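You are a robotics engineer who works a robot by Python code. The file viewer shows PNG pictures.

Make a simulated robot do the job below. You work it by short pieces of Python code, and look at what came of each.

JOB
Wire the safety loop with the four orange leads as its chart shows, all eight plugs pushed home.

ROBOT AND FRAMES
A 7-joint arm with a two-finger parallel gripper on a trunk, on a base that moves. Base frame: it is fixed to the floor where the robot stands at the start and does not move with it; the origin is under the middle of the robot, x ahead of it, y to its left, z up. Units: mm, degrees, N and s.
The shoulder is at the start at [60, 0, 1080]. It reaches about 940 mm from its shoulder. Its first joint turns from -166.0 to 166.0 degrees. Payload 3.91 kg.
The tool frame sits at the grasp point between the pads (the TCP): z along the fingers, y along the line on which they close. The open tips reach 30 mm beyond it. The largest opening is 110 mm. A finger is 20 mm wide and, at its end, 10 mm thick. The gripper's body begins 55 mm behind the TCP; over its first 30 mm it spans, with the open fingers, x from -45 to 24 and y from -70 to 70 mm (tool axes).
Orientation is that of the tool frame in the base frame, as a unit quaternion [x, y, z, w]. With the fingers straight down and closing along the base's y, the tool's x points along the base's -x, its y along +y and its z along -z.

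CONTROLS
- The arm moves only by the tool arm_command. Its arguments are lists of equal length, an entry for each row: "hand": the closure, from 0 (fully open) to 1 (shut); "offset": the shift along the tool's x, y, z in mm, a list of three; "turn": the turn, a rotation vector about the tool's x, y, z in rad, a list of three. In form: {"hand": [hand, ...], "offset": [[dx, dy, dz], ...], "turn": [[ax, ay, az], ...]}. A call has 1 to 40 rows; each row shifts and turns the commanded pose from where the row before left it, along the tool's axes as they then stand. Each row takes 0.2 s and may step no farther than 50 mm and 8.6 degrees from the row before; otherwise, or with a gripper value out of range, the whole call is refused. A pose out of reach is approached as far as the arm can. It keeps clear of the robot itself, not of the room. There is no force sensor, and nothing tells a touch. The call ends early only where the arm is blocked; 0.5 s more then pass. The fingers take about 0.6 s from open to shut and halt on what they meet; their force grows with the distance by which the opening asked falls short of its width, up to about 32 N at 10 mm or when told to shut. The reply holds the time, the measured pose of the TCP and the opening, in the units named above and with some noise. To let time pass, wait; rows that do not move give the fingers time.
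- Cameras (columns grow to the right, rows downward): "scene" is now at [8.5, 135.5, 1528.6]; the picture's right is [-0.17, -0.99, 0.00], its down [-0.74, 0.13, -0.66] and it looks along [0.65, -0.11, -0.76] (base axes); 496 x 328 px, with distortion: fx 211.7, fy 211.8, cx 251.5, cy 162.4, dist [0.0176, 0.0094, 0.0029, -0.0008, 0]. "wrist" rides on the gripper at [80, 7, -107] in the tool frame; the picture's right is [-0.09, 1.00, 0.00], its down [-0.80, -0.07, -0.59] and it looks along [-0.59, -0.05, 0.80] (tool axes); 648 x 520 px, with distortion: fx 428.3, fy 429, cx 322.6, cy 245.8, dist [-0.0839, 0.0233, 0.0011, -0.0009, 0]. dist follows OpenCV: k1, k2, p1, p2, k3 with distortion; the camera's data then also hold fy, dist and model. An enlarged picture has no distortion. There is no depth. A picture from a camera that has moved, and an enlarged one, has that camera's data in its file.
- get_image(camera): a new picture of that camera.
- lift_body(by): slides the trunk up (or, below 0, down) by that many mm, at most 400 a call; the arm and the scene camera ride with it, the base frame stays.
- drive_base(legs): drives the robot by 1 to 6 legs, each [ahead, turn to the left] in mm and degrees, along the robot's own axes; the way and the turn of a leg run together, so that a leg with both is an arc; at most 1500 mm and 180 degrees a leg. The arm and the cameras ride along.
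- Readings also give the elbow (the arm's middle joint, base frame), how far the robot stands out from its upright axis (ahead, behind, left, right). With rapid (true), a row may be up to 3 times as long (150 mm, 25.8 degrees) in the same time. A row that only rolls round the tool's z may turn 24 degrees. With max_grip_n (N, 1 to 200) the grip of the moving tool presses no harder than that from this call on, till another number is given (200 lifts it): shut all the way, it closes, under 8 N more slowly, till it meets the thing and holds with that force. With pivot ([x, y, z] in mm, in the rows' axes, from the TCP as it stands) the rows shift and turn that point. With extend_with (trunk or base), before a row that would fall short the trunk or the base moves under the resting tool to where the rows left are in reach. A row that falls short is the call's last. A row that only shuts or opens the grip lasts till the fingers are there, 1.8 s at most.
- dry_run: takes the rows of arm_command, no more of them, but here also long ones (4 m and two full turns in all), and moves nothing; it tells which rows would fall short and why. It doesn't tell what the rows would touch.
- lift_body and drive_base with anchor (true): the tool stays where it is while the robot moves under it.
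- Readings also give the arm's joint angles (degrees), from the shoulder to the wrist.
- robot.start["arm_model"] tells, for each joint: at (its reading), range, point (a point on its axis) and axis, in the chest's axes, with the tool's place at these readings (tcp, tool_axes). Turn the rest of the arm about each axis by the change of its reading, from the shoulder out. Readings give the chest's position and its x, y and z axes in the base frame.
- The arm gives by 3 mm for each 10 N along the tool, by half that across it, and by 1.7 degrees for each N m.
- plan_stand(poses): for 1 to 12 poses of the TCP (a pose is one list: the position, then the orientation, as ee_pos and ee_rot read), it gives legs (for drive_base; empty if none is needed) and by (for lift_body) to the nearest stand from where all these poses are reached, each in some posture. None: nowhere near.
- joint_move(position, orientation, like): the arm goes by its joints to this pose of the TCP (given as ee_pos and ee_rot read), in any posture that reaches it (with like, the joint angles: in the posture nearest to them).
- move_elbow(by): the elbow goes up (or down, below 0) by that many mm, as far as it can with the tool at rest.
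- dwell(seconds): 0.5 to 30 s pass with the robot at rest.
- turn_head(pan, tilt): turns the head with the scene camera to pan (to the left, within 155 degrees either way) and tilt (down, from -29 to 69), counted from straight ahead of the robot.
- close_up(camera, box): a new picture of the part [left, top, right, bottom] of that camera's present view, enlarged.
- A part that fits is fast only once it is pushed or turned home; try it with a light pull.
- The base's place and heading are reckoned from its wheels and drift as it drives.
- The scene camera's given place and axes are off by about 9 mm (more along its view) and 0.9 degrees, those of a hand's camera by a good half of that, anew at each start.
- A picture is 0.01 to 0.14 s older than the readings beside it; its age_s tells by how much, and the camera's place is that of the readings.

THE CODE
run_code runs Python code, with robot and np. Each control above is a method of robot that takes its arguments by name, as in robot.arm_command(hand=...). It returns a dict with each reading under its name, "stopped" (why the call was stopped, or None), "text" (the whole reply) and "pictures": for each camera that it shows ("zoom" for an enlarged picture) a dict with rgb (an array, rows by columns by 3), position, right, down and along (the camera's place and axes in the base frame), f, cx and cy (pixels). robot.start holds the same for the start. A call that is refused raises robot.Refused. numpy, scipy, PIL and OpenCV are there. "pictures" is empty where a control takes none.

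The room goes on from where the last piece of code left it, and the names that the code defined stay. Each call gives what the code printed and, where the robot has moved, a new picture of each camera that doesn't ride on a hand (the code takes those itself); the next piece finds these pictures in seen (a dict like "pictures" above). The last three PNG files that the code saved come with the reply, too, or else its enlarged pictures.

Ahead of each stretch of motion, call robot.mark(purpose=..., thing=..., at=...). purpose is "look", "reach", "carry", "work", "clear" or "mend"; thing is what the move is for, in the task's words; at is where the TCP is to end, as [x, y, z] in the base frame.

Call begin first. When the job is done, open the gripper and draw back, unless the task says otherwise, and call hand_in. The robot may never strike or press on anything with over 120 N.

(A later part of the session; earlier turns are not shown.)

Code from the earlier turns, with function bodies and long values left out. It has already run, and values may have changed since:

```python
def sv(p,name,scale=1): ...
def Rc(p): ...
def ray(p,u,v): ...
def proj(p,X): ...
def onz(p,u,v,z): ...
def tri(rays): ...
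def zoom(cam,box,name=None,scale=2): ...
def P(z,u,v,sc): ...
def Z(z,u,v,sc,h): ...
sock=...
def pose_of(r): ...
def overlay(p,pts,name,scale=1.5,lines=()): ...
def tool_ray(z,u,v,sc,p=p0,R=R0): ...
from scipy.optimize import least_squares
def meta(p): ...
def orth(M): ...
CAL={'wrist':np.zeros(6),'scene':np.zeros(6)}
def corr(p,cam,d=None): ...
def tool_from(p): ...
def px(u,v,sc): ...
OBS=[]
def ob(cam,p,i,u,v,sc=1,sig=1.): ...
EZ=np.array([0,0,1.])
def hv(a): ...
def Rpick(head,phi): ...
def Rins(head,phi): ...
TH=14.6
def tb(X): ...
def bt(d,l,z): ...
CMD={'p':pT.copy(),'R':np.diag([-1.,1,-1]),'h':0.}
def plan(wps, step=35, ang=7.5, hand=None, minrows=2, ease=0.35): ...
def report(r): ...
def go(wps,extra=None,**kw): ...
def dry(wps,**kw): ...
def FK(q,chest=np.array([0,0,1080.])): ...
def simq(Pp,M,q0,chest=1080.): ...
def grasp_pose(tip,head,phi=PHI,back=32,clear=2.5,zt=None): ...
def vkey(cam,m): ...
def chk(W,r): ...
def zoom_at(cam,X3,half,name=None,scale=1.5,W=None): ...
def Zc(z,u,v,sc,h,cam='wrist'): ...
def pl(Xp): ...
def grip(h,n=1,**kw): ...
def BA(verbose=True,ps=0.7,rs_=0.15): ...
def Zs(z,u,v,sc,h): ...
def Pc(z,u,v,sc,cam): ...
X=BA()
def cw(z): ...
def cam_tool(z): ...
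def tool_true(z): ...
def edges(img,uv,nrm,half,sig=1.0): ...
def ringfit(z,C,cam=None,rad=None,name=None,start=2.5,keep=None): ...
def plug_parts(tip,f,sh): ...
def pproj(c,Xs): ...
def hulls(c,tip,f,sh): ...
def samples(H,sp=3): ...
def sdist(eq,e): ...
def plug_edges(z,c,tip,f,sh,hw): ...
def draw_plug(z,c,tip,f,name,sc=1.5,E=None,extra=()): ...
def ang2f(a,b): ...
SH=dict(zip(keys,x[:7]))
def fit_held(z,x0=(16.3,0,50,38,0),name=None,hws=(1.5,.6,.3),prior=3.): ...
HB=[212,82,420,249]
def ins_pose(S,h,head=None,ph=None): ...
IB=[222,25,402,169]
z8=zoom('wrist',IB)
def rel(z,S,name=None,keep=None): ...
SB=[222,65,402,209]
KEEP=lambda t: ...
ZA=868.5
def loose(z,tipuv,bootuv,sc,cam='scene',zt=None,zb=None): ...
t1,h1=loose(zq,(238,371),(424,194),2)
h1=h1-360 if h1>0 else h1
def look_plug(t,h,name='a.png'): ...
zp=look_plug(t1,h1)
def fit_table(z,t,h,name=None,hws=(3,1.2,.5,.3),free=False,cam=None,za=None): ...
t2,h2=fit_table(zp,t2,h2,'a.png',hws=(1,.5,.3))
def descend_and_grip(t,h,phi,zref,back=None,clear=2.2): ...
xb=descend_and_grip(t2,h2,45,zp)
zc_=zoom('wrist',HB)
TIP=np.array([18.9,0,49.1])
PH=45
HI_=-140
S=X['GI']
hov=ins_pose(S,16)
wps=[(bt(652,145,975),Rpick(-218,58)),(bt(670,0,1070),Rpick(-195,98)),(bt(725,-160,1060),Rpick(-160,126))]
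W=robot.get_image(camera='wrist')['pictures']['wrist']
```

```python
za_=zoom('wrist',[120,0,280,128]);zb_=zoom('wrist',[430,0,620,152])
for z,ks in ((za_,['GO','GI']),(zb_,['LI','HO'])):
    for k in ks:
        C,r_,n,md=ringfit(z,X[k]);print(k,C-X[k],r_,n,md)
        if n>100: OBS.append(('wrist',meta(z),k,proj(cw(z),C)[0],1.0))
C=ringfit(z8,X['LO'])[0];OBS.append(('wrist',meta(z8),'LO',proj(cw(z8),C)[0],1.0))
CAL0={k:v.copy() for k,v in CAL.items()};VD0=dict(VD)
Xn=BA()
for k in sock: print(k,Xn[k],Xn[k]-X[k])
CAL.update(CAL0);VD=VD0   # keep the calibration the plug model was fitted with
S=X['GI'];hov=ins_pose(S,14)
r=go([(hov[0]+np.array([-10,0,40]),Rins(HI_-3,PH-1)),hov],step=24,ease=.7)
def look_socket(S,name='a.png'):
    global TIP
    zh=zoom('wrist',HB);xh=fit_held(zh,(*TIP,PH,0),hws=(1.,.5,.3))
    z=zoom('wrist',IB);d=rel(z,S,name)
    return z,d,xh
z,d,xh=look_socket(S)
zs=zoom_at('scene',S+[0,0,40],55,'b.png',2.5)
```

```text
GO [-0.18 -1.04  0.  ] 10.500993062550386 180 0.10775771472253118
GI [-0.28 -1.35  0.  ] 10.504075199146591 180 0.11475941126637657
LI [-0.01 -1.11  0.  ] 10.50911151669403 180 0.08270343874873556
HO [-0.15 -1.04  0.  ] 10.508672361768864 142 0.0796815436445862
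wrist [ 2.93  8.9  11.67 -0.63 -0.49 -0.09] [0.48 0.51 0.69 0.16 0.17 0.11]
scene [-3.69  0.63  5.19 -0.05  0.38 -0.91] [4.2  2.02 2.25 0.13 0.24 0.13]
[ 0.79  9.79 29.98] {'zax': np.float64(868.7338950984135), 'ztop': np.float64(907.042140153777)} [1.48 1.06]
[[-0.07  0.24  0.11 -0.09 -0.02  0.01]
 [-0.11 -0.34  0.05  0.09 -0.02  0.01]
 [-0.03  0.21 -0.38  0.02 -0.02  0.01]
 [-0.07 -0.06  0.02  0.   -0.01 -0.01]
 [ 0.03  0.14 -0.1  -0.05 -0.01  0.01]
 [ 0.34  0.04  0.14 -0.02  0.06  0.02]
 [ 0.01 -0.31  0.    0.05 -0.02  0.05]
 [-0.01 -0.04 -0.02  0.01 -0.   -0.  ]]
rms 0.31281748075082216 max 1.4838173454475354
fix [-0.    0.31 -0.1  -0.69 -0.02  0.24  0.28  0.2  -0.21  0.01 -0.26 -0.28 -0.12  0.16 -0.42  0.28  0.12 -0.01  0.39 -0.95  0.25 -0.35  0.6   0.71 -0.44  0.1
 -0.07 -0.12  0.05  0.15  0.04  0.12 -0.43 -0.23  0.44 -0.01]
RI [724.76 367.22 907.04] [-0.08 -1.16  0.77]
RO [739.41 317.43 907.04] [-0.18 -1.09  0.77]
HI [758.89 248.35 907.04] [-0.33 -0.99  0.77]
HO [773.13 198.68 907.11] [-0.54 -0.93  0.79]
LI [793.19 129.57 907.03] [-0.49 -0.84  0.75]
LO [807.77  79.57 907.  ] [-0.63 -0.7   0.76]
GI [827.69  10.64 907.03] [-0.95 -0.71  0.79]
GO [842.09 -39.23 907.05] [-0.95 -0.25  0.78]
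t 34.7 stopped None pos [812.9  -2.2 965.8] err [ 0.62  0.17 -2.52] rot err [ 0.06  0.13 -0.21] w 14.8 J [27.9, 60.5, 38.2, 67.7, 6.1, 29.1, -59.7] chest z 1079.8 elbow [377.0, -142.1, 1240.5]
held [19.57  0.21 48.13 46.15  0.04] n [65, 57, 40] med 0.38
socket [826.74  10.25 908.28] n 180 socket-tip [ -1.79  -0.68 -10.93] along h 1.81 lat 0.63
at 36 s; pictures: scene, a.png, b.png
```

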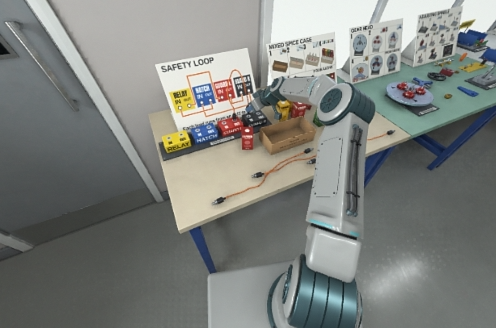

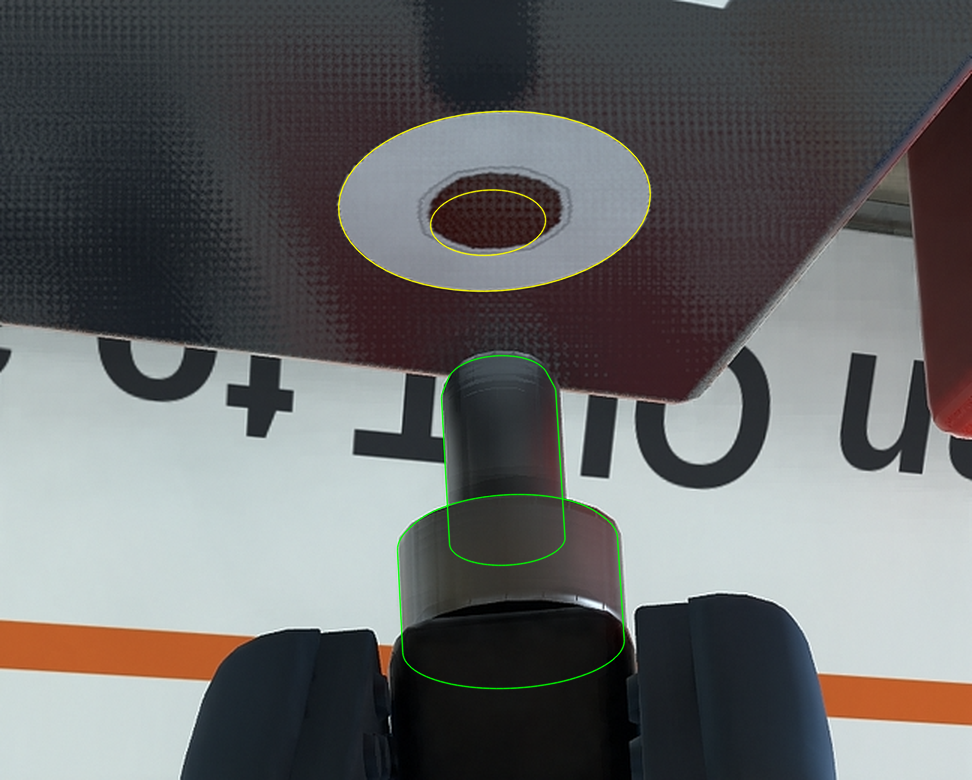

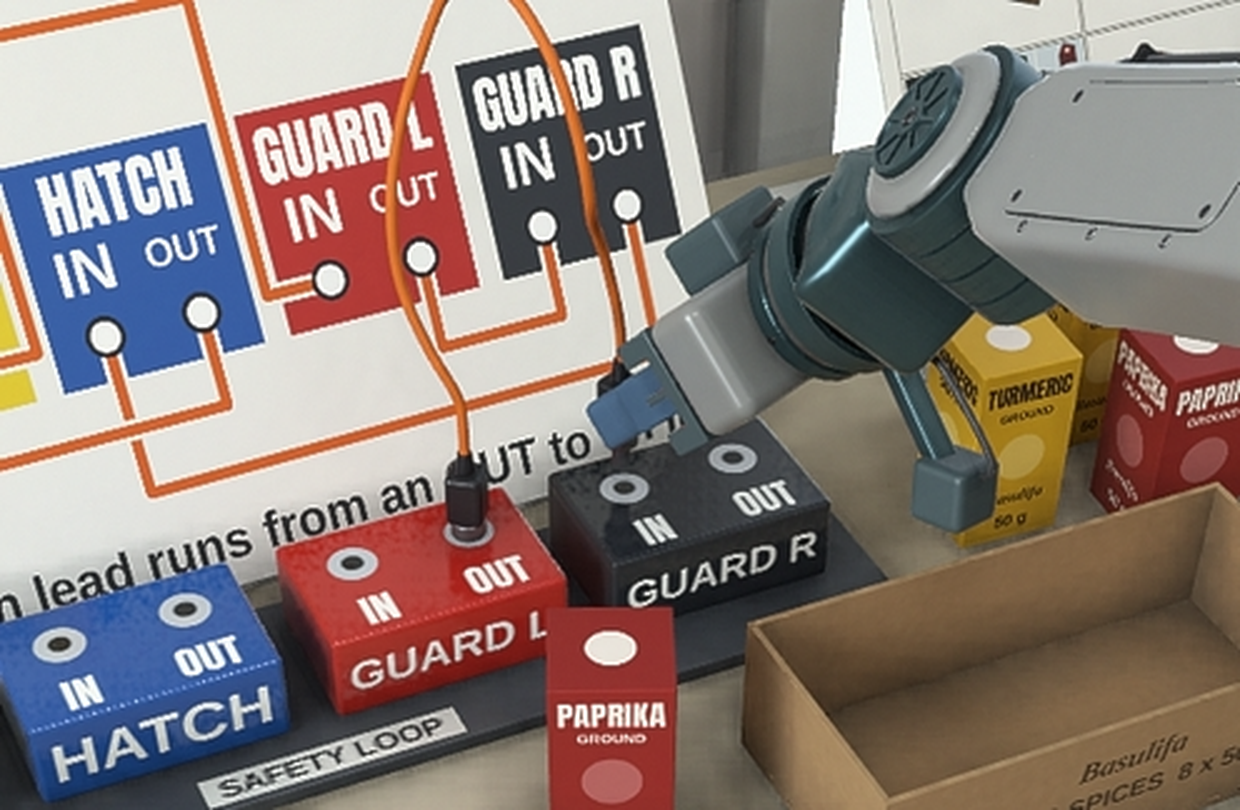

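```python
TIP=np.array([19.2,0.15,48.9])
d=rel(z,S)
def KP(w): return lambda t:np.abs((t-(HI_+180)+180)%360-180)>w
def to_mouth(d,gap=1.5):
    go([(CMD['p']+d+[0,0,gap],None)],step=6)
    z=zoom('wrist',IB);d=rel(z,S,'a.png',keep=KP(40))
    zoom_at('scene',S+[0,0,20],40,'b.png',2.5)
    return d
d=to_mouth(d)
```

```text
socket [826.74  10.25 908.28] n 180 socket-tip [ -1.43  -0.57 -10.86] along h 1.46 lat 0.48
t 36.5 stopped None pos [810.5  -4.1 958.3] err [-0.36 -1.15 -0.66] rot err [-0.01  0.15 -0.39] w 14.8 J [28.2, 61.0, 38.4, 68.4, 6.0, 28.1, -60.2] chest z 1079.8 elbow [377.2, -141.0, 1238.3]
socket [826.83  10.23 907.24] n 139 socket-tip [ 0.22  0.16 -1.78] along h -0.27 lat -0.02
at 38 s; pictures: scene, a.png, b.png
```

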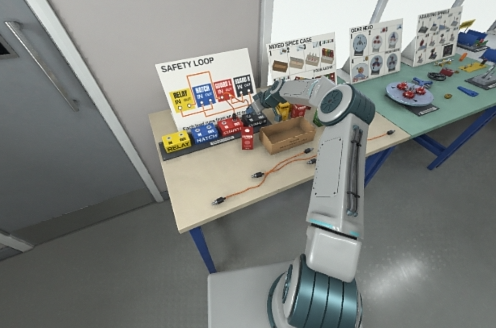

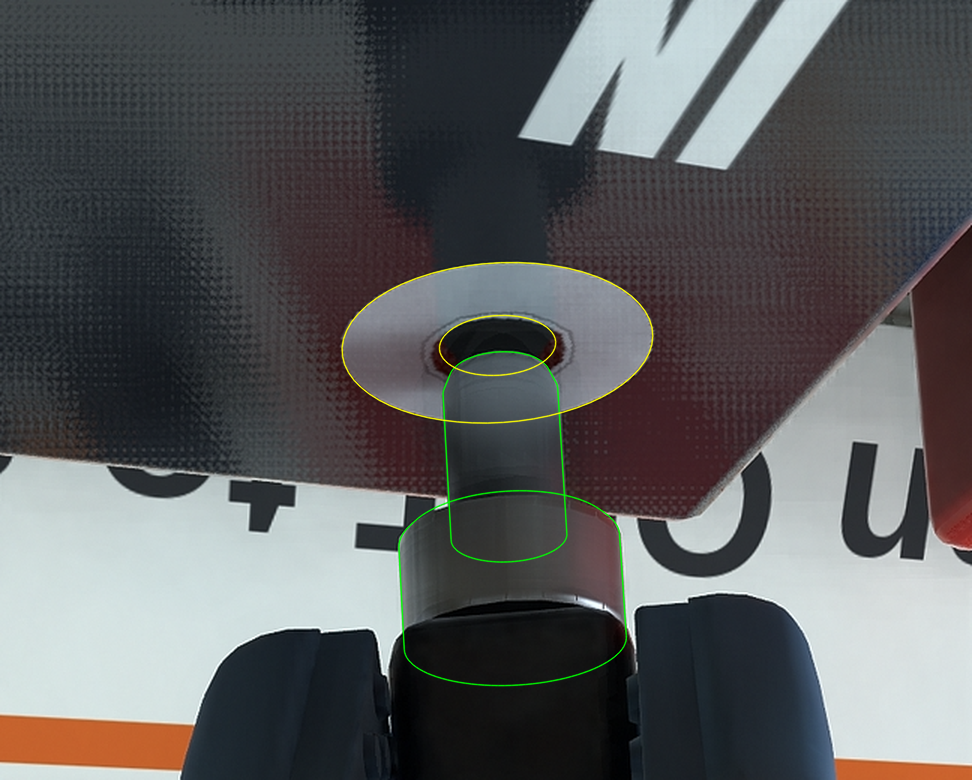

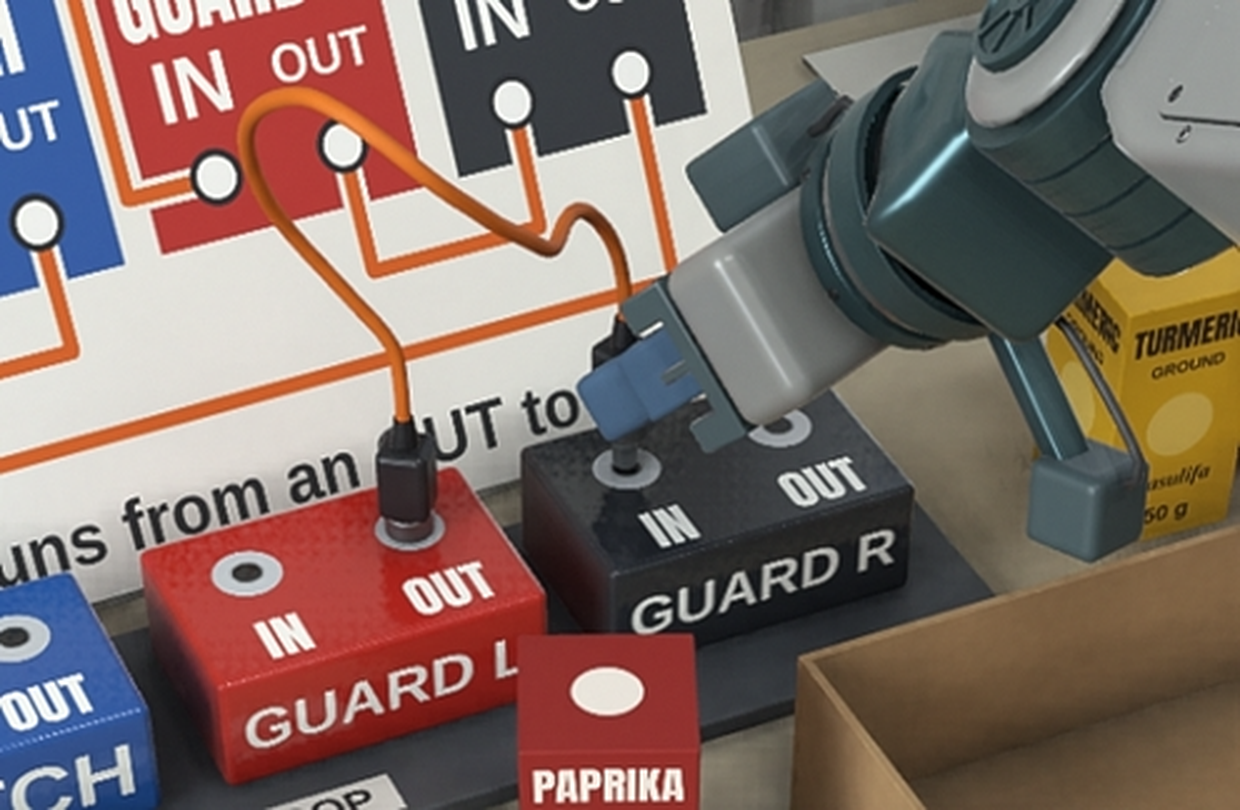

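```python
def push(d,extra=8.0):
    pA=CMD['p']+np.r_[d[:2]*.8,0]
    seat=pA+[0,0,d[2]-11.7]
    globals()['SEAT']=seat
    go([(pA+[0,0,d[2]-2],None),(seat+[0,0,-extra]-0.42*extra*hv(HI_),None)],step=3.6,ease=0)
    z=zoom('wrist',SB);d=rel(z,S,keep=KP(85));sv(z,'a.png',1.5)
    zoom_at('scene',S+[-30,30,40],62,'b.png',2.5)
    return d
robot.mark(purpose='work',thing='push plug home in GUARD R IN',at=(CMD['p']+d+[0,0,-12]).tolist())
d=push(d)
```

```text
t 40.1 stopped None pos [810.9  -3.6 944.1] err [-2.71 -2.94  6.62] rot err [ 0.06  0.24 -0.3 ] w 14.8 J [28.0, 62.7, 38.4, 68.0, 5.8, 27.4, -60.9] chest z 1079.8 elbow [376.3, -144.3, 1229.9]
socket [826.68   9.08 908.02] n 93 socket-tip [ 0.6   0.45 11.71] along h -0.75 lat -0.04
at 41 s; pictures: scene, a.png, b.png
```

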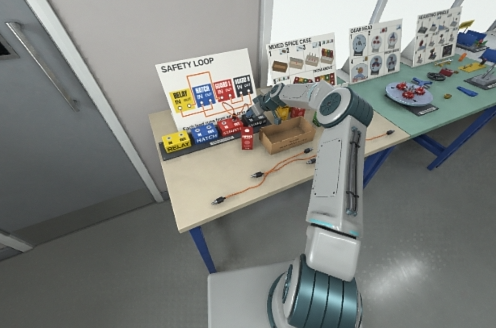

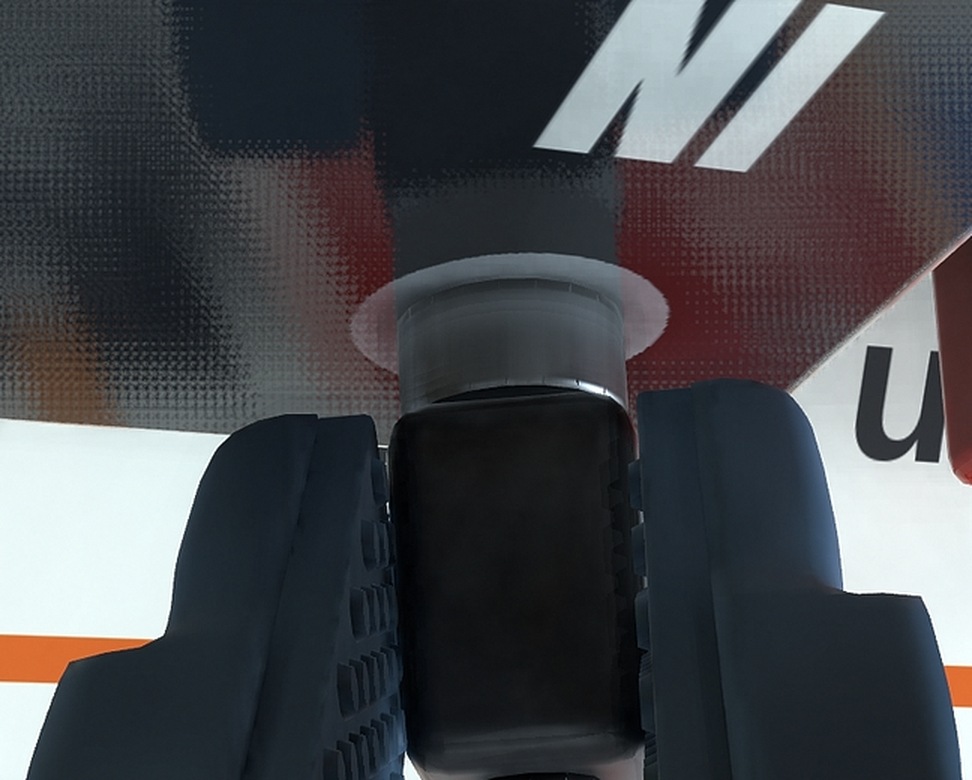

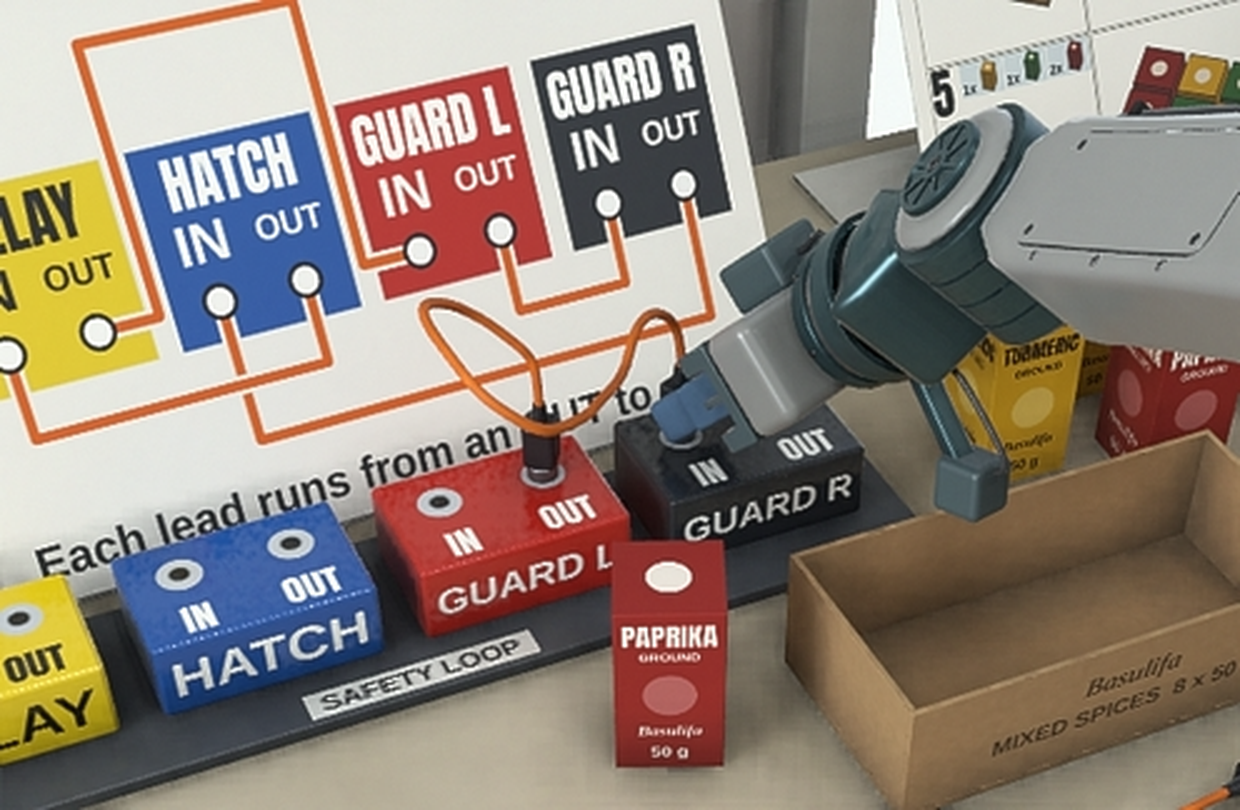

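```python
def pull(up=1.9):
    pN=SEAT.copy();pN[2]=0.5*(SEAT[2]+pose_of(LAST)[0][2]+0.7)
    go([(pN+[0,0,up]+.6*hv(HI_),None)],step=5,ease=0)
    z=zoom('wrist',SB);d=rel(z,S,keep=KP(85));sv(z,'a.png',1.5);return d
robot.mark(purpose='work',thing='light pull on plug in GUARD R IN',at=(SEAT+[0,0,2]).tolist())
d=pull()
zq=zoom('scene',[200,150,300,216],'b.png',2)
zq2=zoom('scene',[150,80,340,215],'c.png',2)
```

```text
t 41.9 stopped None pos [811.1  -3.5 944.3] err [ 0.53 -0.3  -2.74] rot err [-0.13  0.33 -0.26] w 14.8 J [28.2, 62.2, 38.3, 68.5, 5.7, 27.4, -60.7] chest z 1079.9 elbow [380.9, -144.3, 1231.0]
socket [826.93  10.26 907.91] n 91 socket-tip [ 0.62  0.38 11.7 ] along h -0.72 lat -0.1
at 42 s; pictures: scene, a.png, b.png, c.png
```

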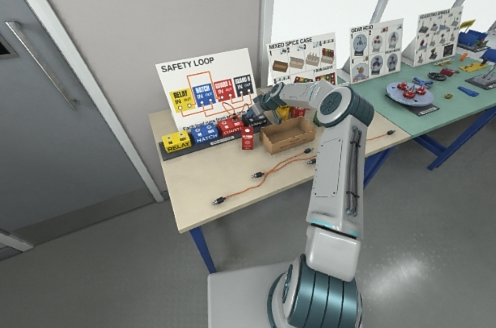

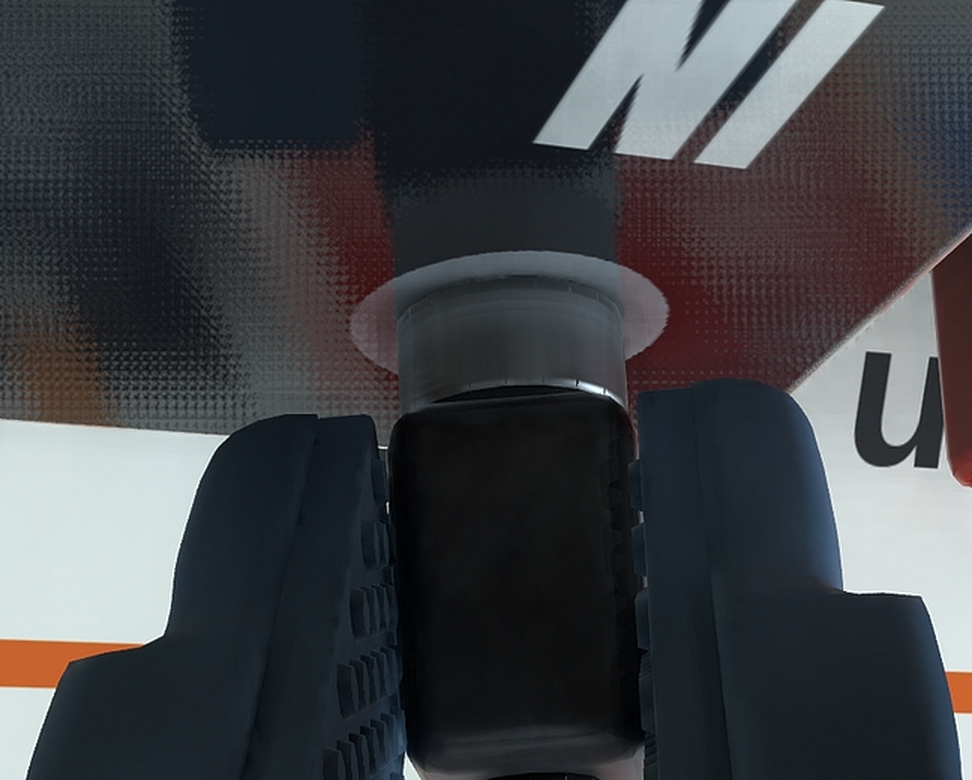

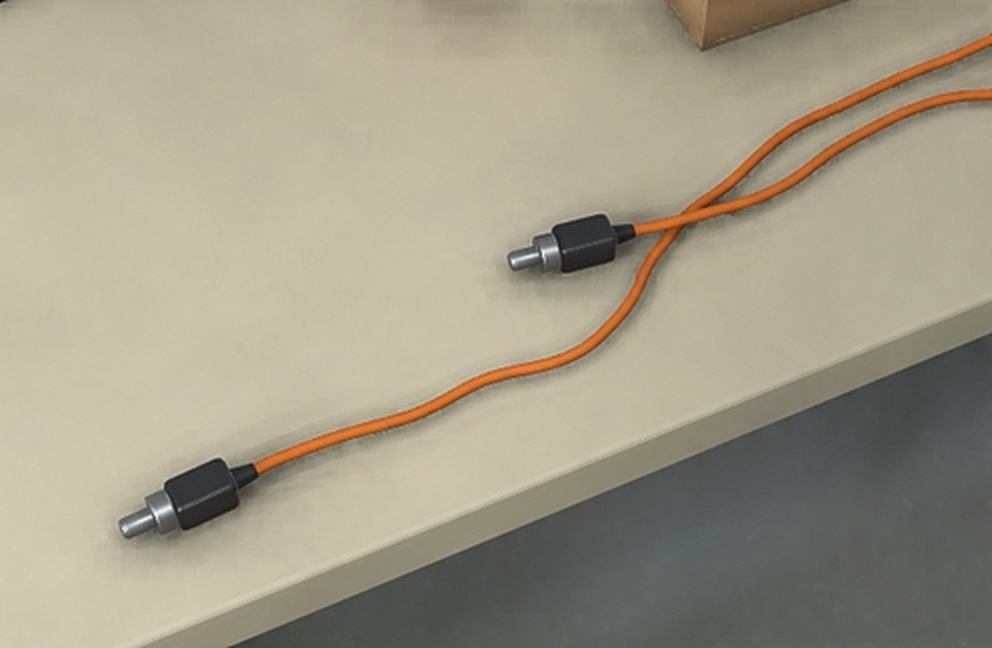

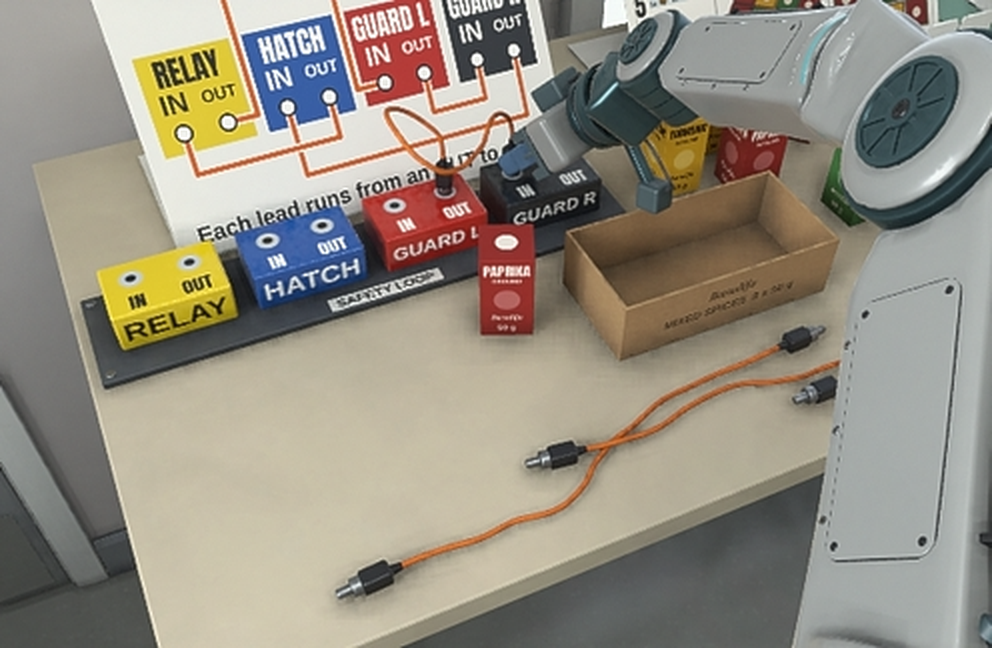

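```python
t1,h1=loose(zq,(510,261),(634,231),2);h1-=360
tB,hB=loose(zq,(122,527),(255,469),2)
def approach(t1,h1,phi,mids,thing,hand=1-34/110,back=40,up=15,release=26,step=30,check=False):
    pg,Rg=grasp_pose(t1,h1,phi=phi,back=32.5,clear=2.5,zt=860.5)
    pre=pg+np.array([0,0,45])-8*hv(h1)
    wps=[(CMD['p']-back*CMD['R'][:,2]+[0,0,up],CMD['R'])]+mids(pre,h1)+[(pre,Rg)]
    if check:
        dry(wps+[(pg,Rg)]);rows,Pp,M=plan(wps);print(simq(Pp,M,LAST['joint angles'])[::3]);return
    robot.mark(purpose='clear',thing='plug just pushed home',at=wps[0][0].tolist())
    grip(1-release/110)
    robot.mark(purpose='reach',thing=thing,at=pg.tolist())
    go(wps,step=step,ease=.5,hand=hand)
    return look_plug(t1,h1)
mids=lambda pre,h:[(bt(635,-225,1045),Rpick(-188,102)),(pre+[0,0,50]+hv(TH)*25-12*hv(h),Rpick(h+16,57))]
approach(t1,h1,45,mids,'',check=True)
```

```text
tip [498.8   49.89 868.5 ] [495.27 -77.45 868.5 ] len 51.8 head 98.3 table 83.7
tip [402.63 204.99 868.5 ] [441.3   96.88 868.5 ] len 51.3 head 109.0 table 94.4
24 rows
every row is in reach
[[ 28.26  62.31  38.67  68.27   5.7   27.41 -61.06   0.  ]
 [ 30.88  52.48  36.42  75.87   7.21  28.89 -54.95   0.  ]
 [ 21.51  40.57  20.31  81.87   5.87  33.46 -30.74   0.  ]
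 [ 10.03  34.62   5.76  83.7   -0.16  45.17  -4.59   0.  ]
 [  7.08  33.64   1.11  84.15   3.02  58.78  12.69   0.  ]
 [  8.46  33.43   0.51  88.59  12.5   66.68  25.6    0.  ]
 [ 10.9   34.17   0.4   95.16  22.88  69.66  35.51   0.  ]
 [ 15.8   35.98   1.39 103.16  34.91  67.32  37.37   0.  ]]
at 42 s; pictures: scene
```

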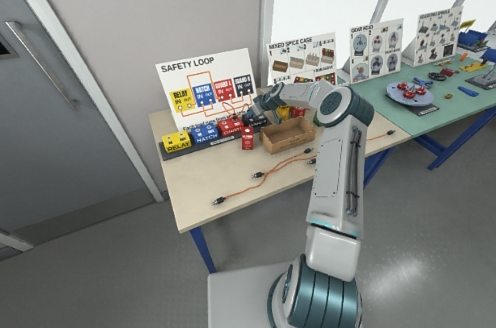

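```python
zp=approach(t1,h1,45,mids,'left plug of second lead')
t2,h2=fit_table(zp,t1,h1,'a.png');fit_table(zp,t2,h2,free=True,hws=(.6,.3));print(t2-t1,h2-h1)
zoom('scene',[170,70,300,170],'b.png',2);
W=robot.get_image(camera='wrist')['pictures']['wrist'];sv(W,'c.png',1.5)
```

```text
t 42.7 stopped None pos [810.3  -2.8 947.4] err [-0.27  0.4   0.36] rot err [-0.28 -0.2   0.26] w 25.8 J [28.3, 62.2, 38.6, 68.3, 5.6, 27.4, -61.3] chest z 1080.1 elbow [377.1, -143.0, 1231.8]
t 48.0 stopped None pos [505.8  -3.6 934.9] err [-0.85  0.58 -1.38] rot err [-0.08 -0.06  0.14] w 34.0 J [18.6, 38.7, 1.4, 108.1, 43.8, 64.3, 33.4] chest z 1080.1 elbow [314.6, -82.2, 1351.6]
mount [  77.48    8.68 -108.01] [ 0.06 -0.16  0.06] vs cmd [ 1.11 -1.8  -2.28] [-0.25 -0.    0.13] FK [ 0.18 -0.4  -0.66]
fit [ 499.49   47.94 -260.78] n [59, 53, 37] med 0.41
fit [ 499.5    48.02 -260.89  868.92   -2.39] n [61, 52, 37] med 0.41
[ 0.69 -1.96  0.  ] 0.9535114119339596
at 48 s; pictures: scene, a.png, b.png, c.png
```

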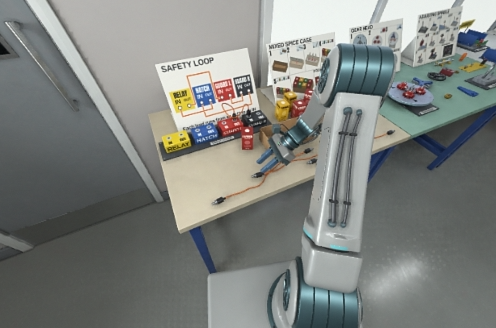

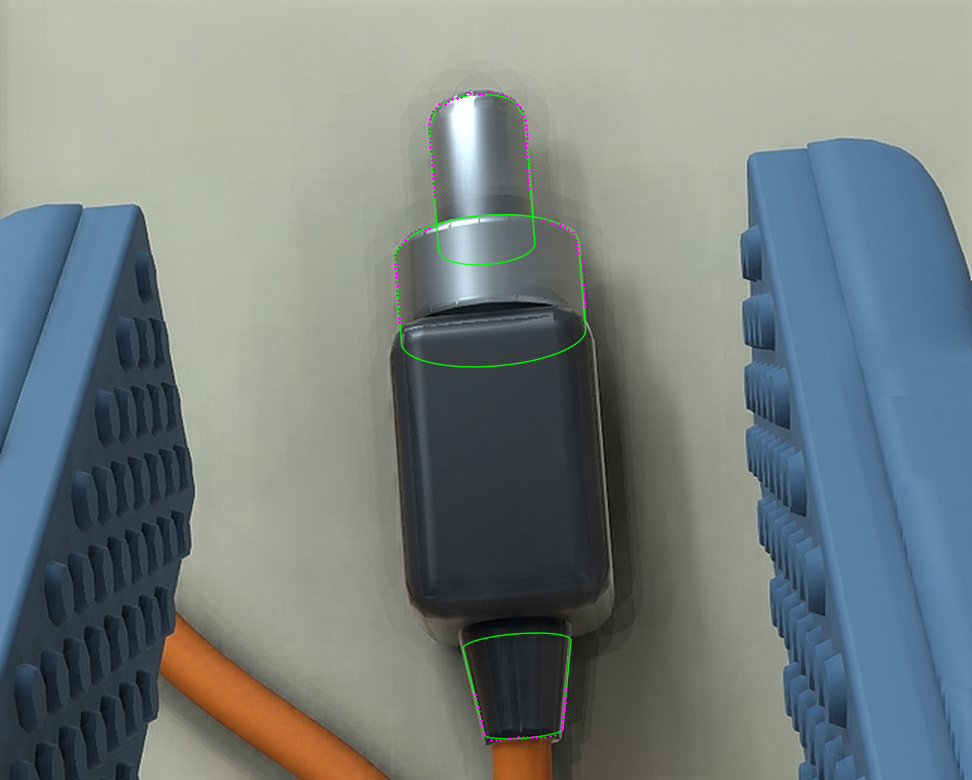

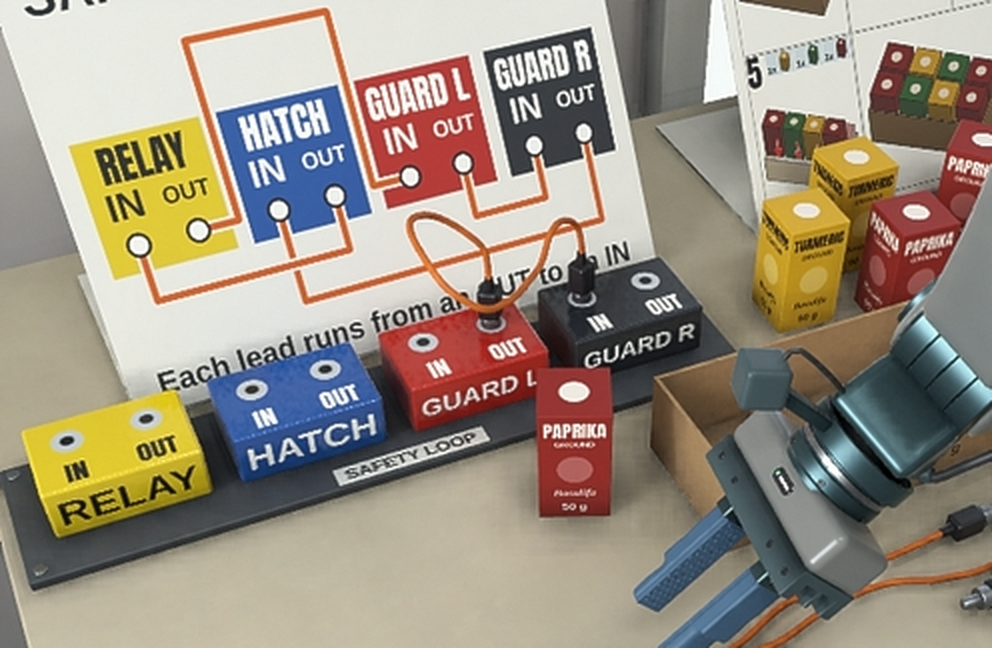

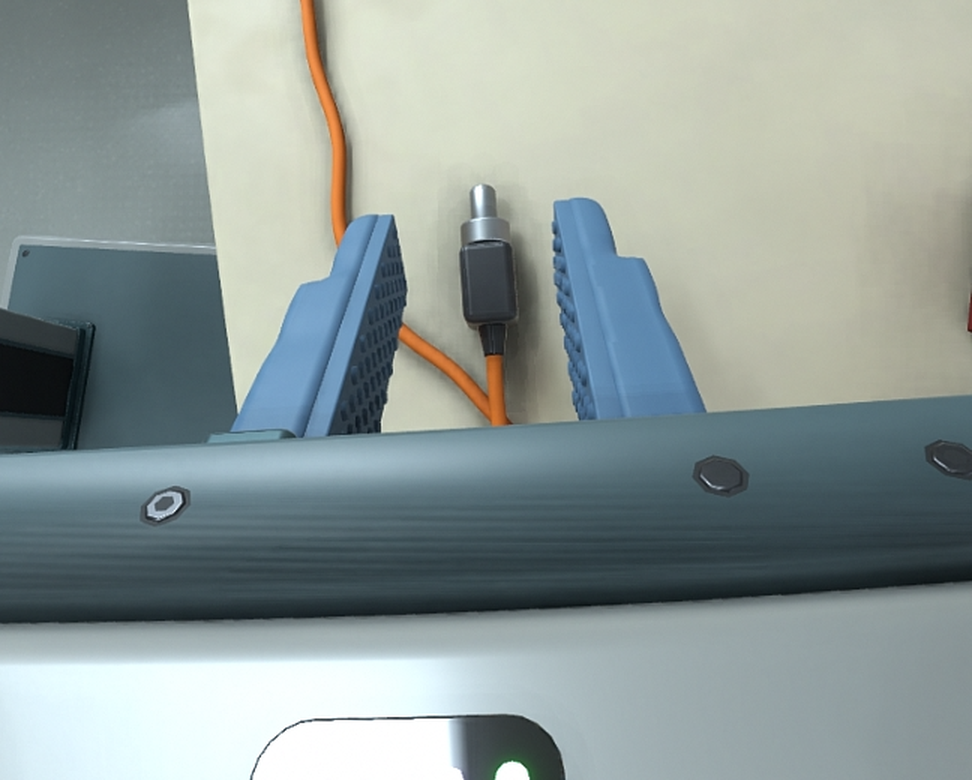

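```python
xb=descend_and_grip(t2,h2,45,zp,clear=2.6)
if abs(xb[1])<3 and abs(xb[4])<4:
    r=grip(1.0);zc_=zoom('wrist',HB);xh=fit_held(zc_,(xb[0],0,xb[2],45,0),'a.png',hws=(1.2,.5,.3))
```

```text
grasp [506.86   2.38 892.85] off [ 0.13 -0.61 -1.83]
t 49.3 stopped None pos [506.6   1.9 891.3] err [-0.26 -0.48 -1.55] rot err [ 0.04  0.13 -0.21] w 28.3 J [18.4, 43.9, 2.2, 107.8, 45.0, 60.5, 30.1] chest z 1080.1 elbow [333.1, -93.7, 1328.2]
held [18.2  -0.29 49.67 45.64 -0.24] n [63, 57, 39] med 0.49
expected in tool [16.71 -0.64 48.43] axis over corner 6.033709365111346
t 49.9 stopped None pos [506.7   1.8 891.2] err [-0.16 -0.58 -1.65] rot err [ 0.04  0.13 -0.21] w 14.8 J [18.4, 43.9, 2.2, 107.8, 45.0, 60.5, 30.1] chest z 1080.1 elbow [333.1, -93.7, 1328.2]
held [18.54 -0.07 49.35 45.65 -0.18] n [64, 56, 40] med 0.64
at 50 s; pictures: scene, b.png, a.png
```

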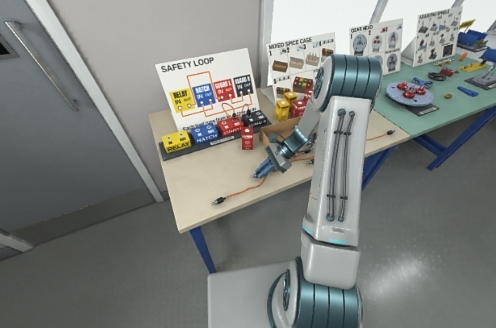

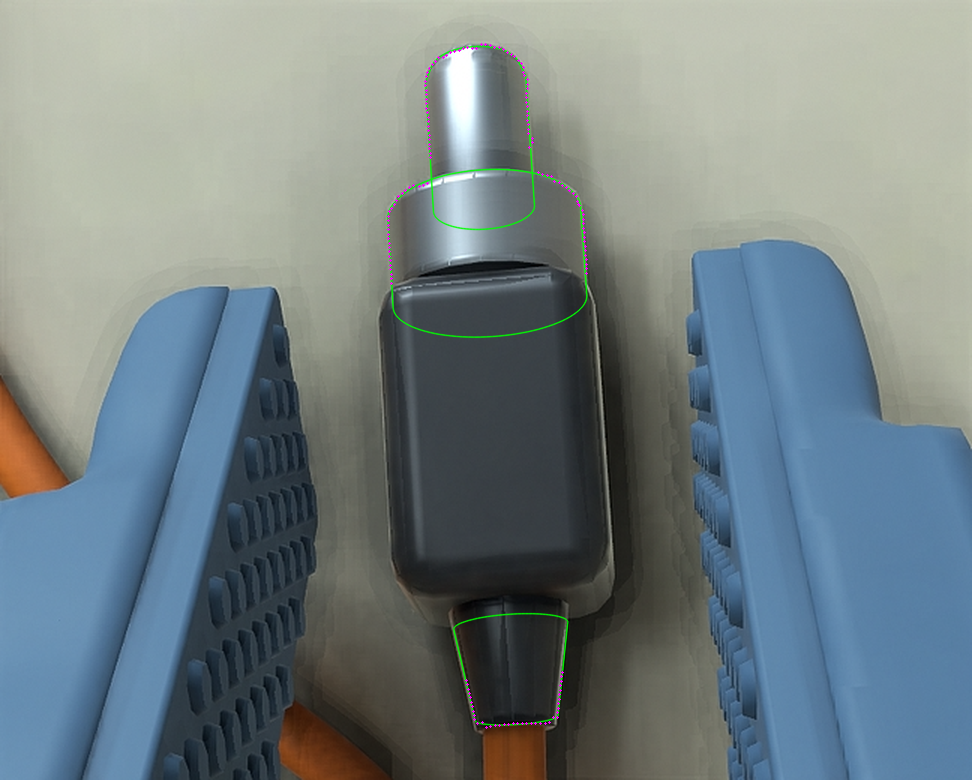

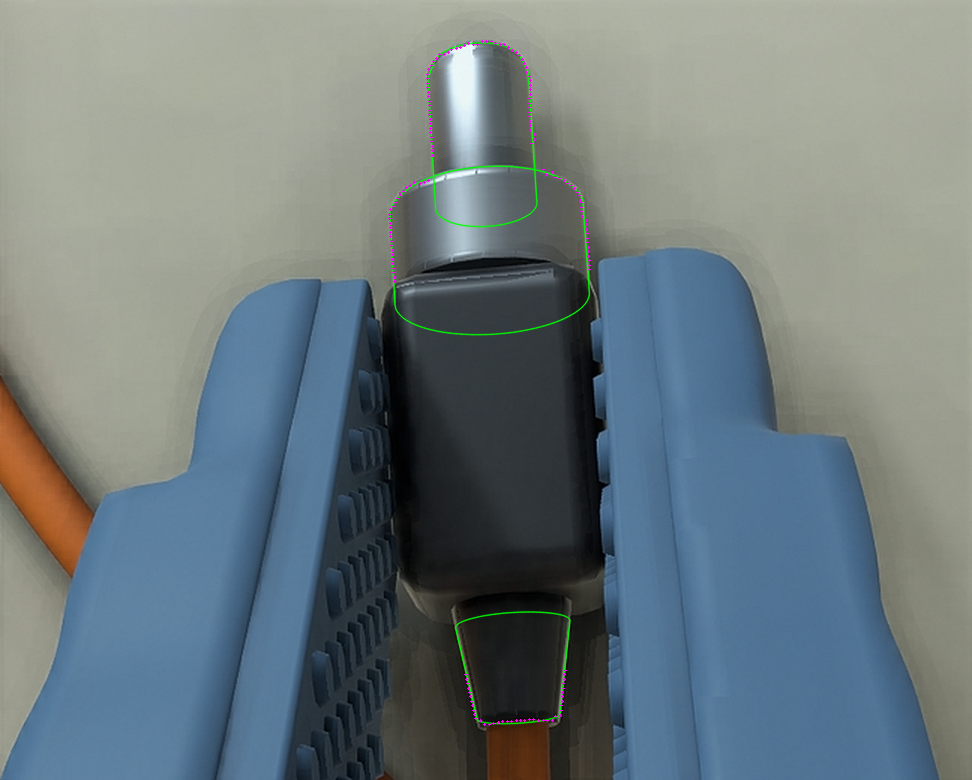

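```python
TIP=np.array([18.7,0,49.3]);PH=45;HI_=-212;S=X['RI']
hov=ins_pose(S,14)
wps=[(bt(488,-85,965),Rpick(-260,52)),(bt(484,60,1095),Rpick(-254,80)),(bt(535,185,1135),Rpick(-240,108))]
wps2=[(bt(690,205,1075),Rpick(-222,128)),(hov[0]+np.array([-10,0,40]),Rins(HI_-2,PH-1)),hov]
dry(wps+wps2+[ins_pose(S,-20)])
rows,Pp,M=plan(wps+wps2);print(simq(Pp,M,LAST['joint angles'])[::3])
robot.mark(purpose='carry',thing='left plug of second lead to RELAY IN',at=ins_pose(S,-12)[0].tolist())
r=go(wps,step=26,ease=.5)
zq=zoom('scene',[150,90,340,225],'c.png',2)
```

```text
24 rows
every row is in reach
[[ 18.4   43.95   2.23 107.65  44.94  60.73  30.16   0.  ]
 [ 12.25  31.96   1.39 112.81  41.98  59.06  39.23   0.  ]
 [ -0.37  17.75   0.9  116.02  30.79  55.47  58.73   0.  ]
 [-16.12  10.99   3.76 110.47  11.34  58.34  87.93   0.  ]
 [-35.21  19.56   6.17  92.04 -13.67  71.21 109.3    0.  ]
 [-43.47  32.99   4.28  75.93 -29.88  76.95 107.67   0.  ]
 [-43.97  48.73   0.72  59.3  -41.06  73.41  98.35   0.  ]
 [-41.99  60.14  -0.92  48.37 -45.79  66.96  93.12   0.  ]]
t 53.8 stopped None pos [ 470.2  314.4 1133.1] err [-0.89  0.52 -1.9 ] rot err [ 0.01 -0.08 -0.13] w 14.8 J [-40.0, 23.6, 5.8, 86.6, -20.3, 75.8, 111.6] chest z 1080.1 elbow [199.1, 122.7, 1409.8]
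at 54 s; pictures: scene, c.png
```

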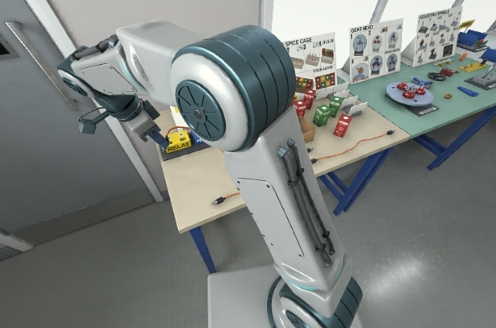

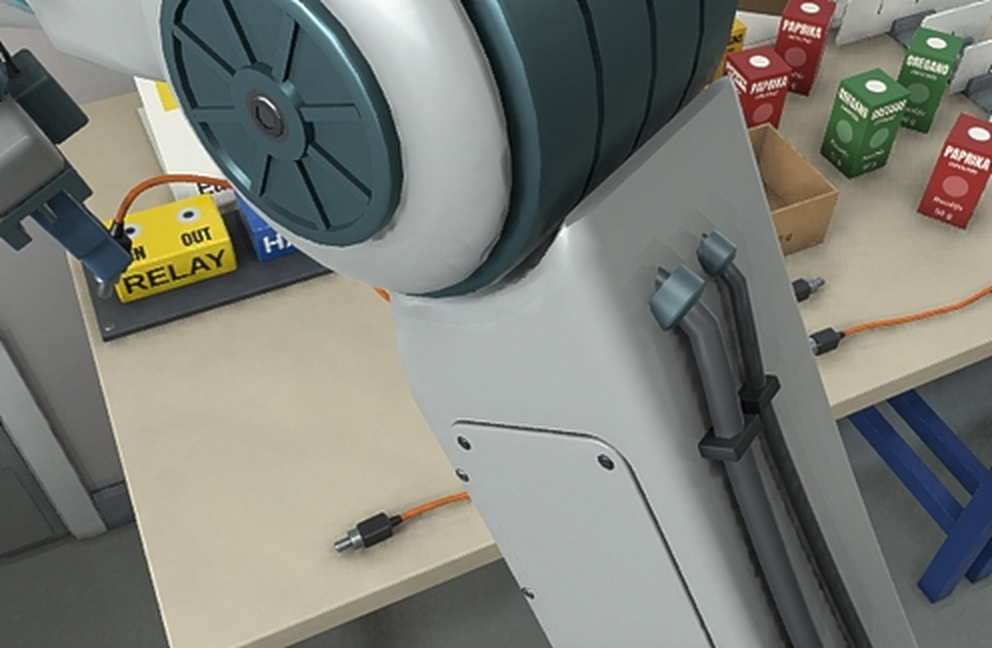

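```python
W=robot.get_image(camera='wrist')['pictures']['wrist'];sv(W,'a.png',1.5)
```

```text
at 54 s; pictures: a.png
```

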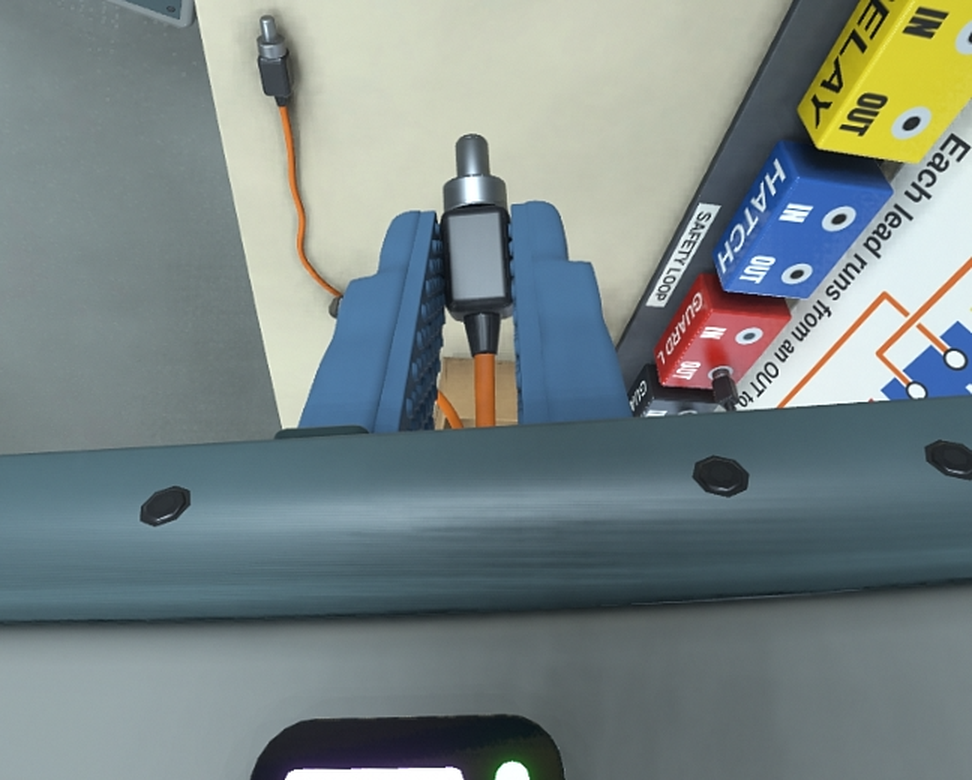

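```python
zt_=zoom('wrist',[170,150,330,300],'a.png',1.5)
for uv in [(335,305),(300,235),(283,105),(267,18)]: print(tb(Zc(W,*uv,1.5,868)))
for k in ('RO','HI','HO','LI'):
    zz=zoom_at('wrist',X[k],54,W=W);C,r_,n,md=ringfit(zz,X[k]);print(k,C-X[k],r_,n,md)
```

```text
[ 475.84 -130.03  868.  ]
[451.72 -56.17 868.  ]
[446.68  48.08 868.  ]
[441.51  99.67 868.  ]
RO [-0.54  0.66  0.  ] 10.506686347524502 180 0.12325662987578614
HI [-0.29  0.7   0.  ] 10.494781413367264 180 0.10260112080694467
HO [-0.46  0.58  0.  ] 10.481695697101078 180 0.08258829914955096
LI [-0.63  0.84  0.  ] 10.458014033702955 180 0.08127526913951907
at 54 s; pictures: a.png
```

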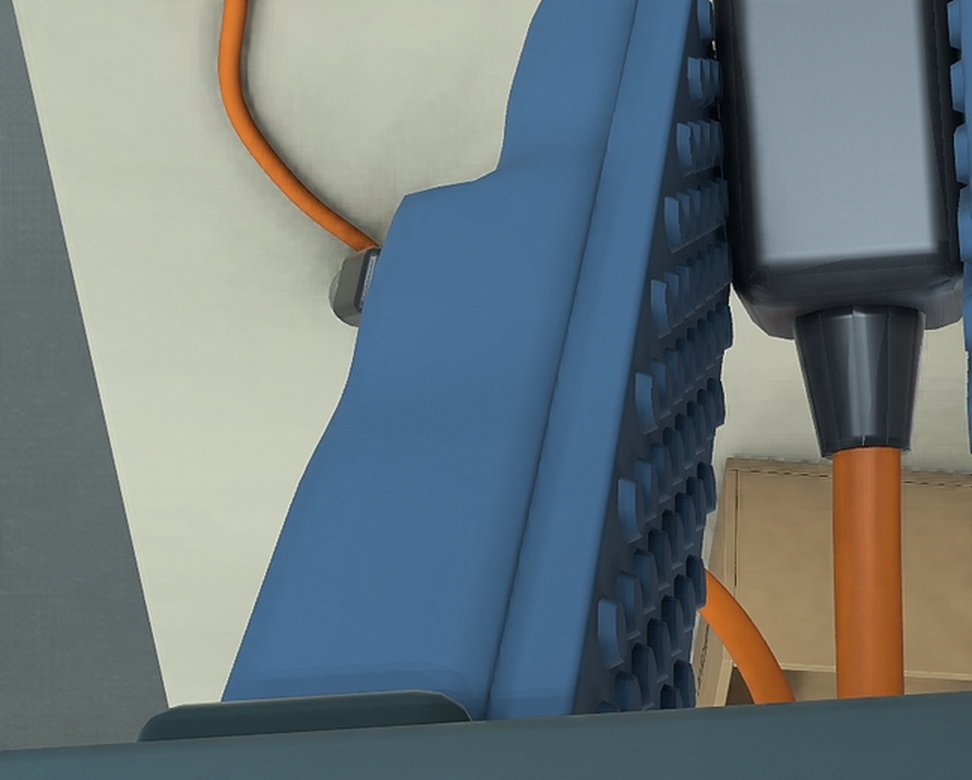

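```python
r=go(wps2,step=24,ease=.6)
z,d,xh=look_socket(S)
zs=zoom_at('scene',S+[0,0,20],45,'b.png',2.5)
zq=zoom('scene',[150,90,340,225],'c.png',2)
```

```text
t 57.4 stopped None pos [706.4 379.8 966.8] err [-0.09 -0.04 -1.55] rot err [ 0.06 -0.19 -0.13] w 14.8 J [-42.5, 63.6, -3.5, 49.6, -46.8, 61.0, 95.1] chest z 1080.1 elbow [323.9, 238.2, 1217.4]
held [19.12  0.09 48.51 45.52  0.02] n [64, 56, 40] med 0.38
socket [723.91 368.23 907.54] n 180 socket-tip [ -1.97  -0.27 -10.61] along h 1.53 lat -1.27
at 59 s; pictures: scene, a.png, b.png, c.png
```

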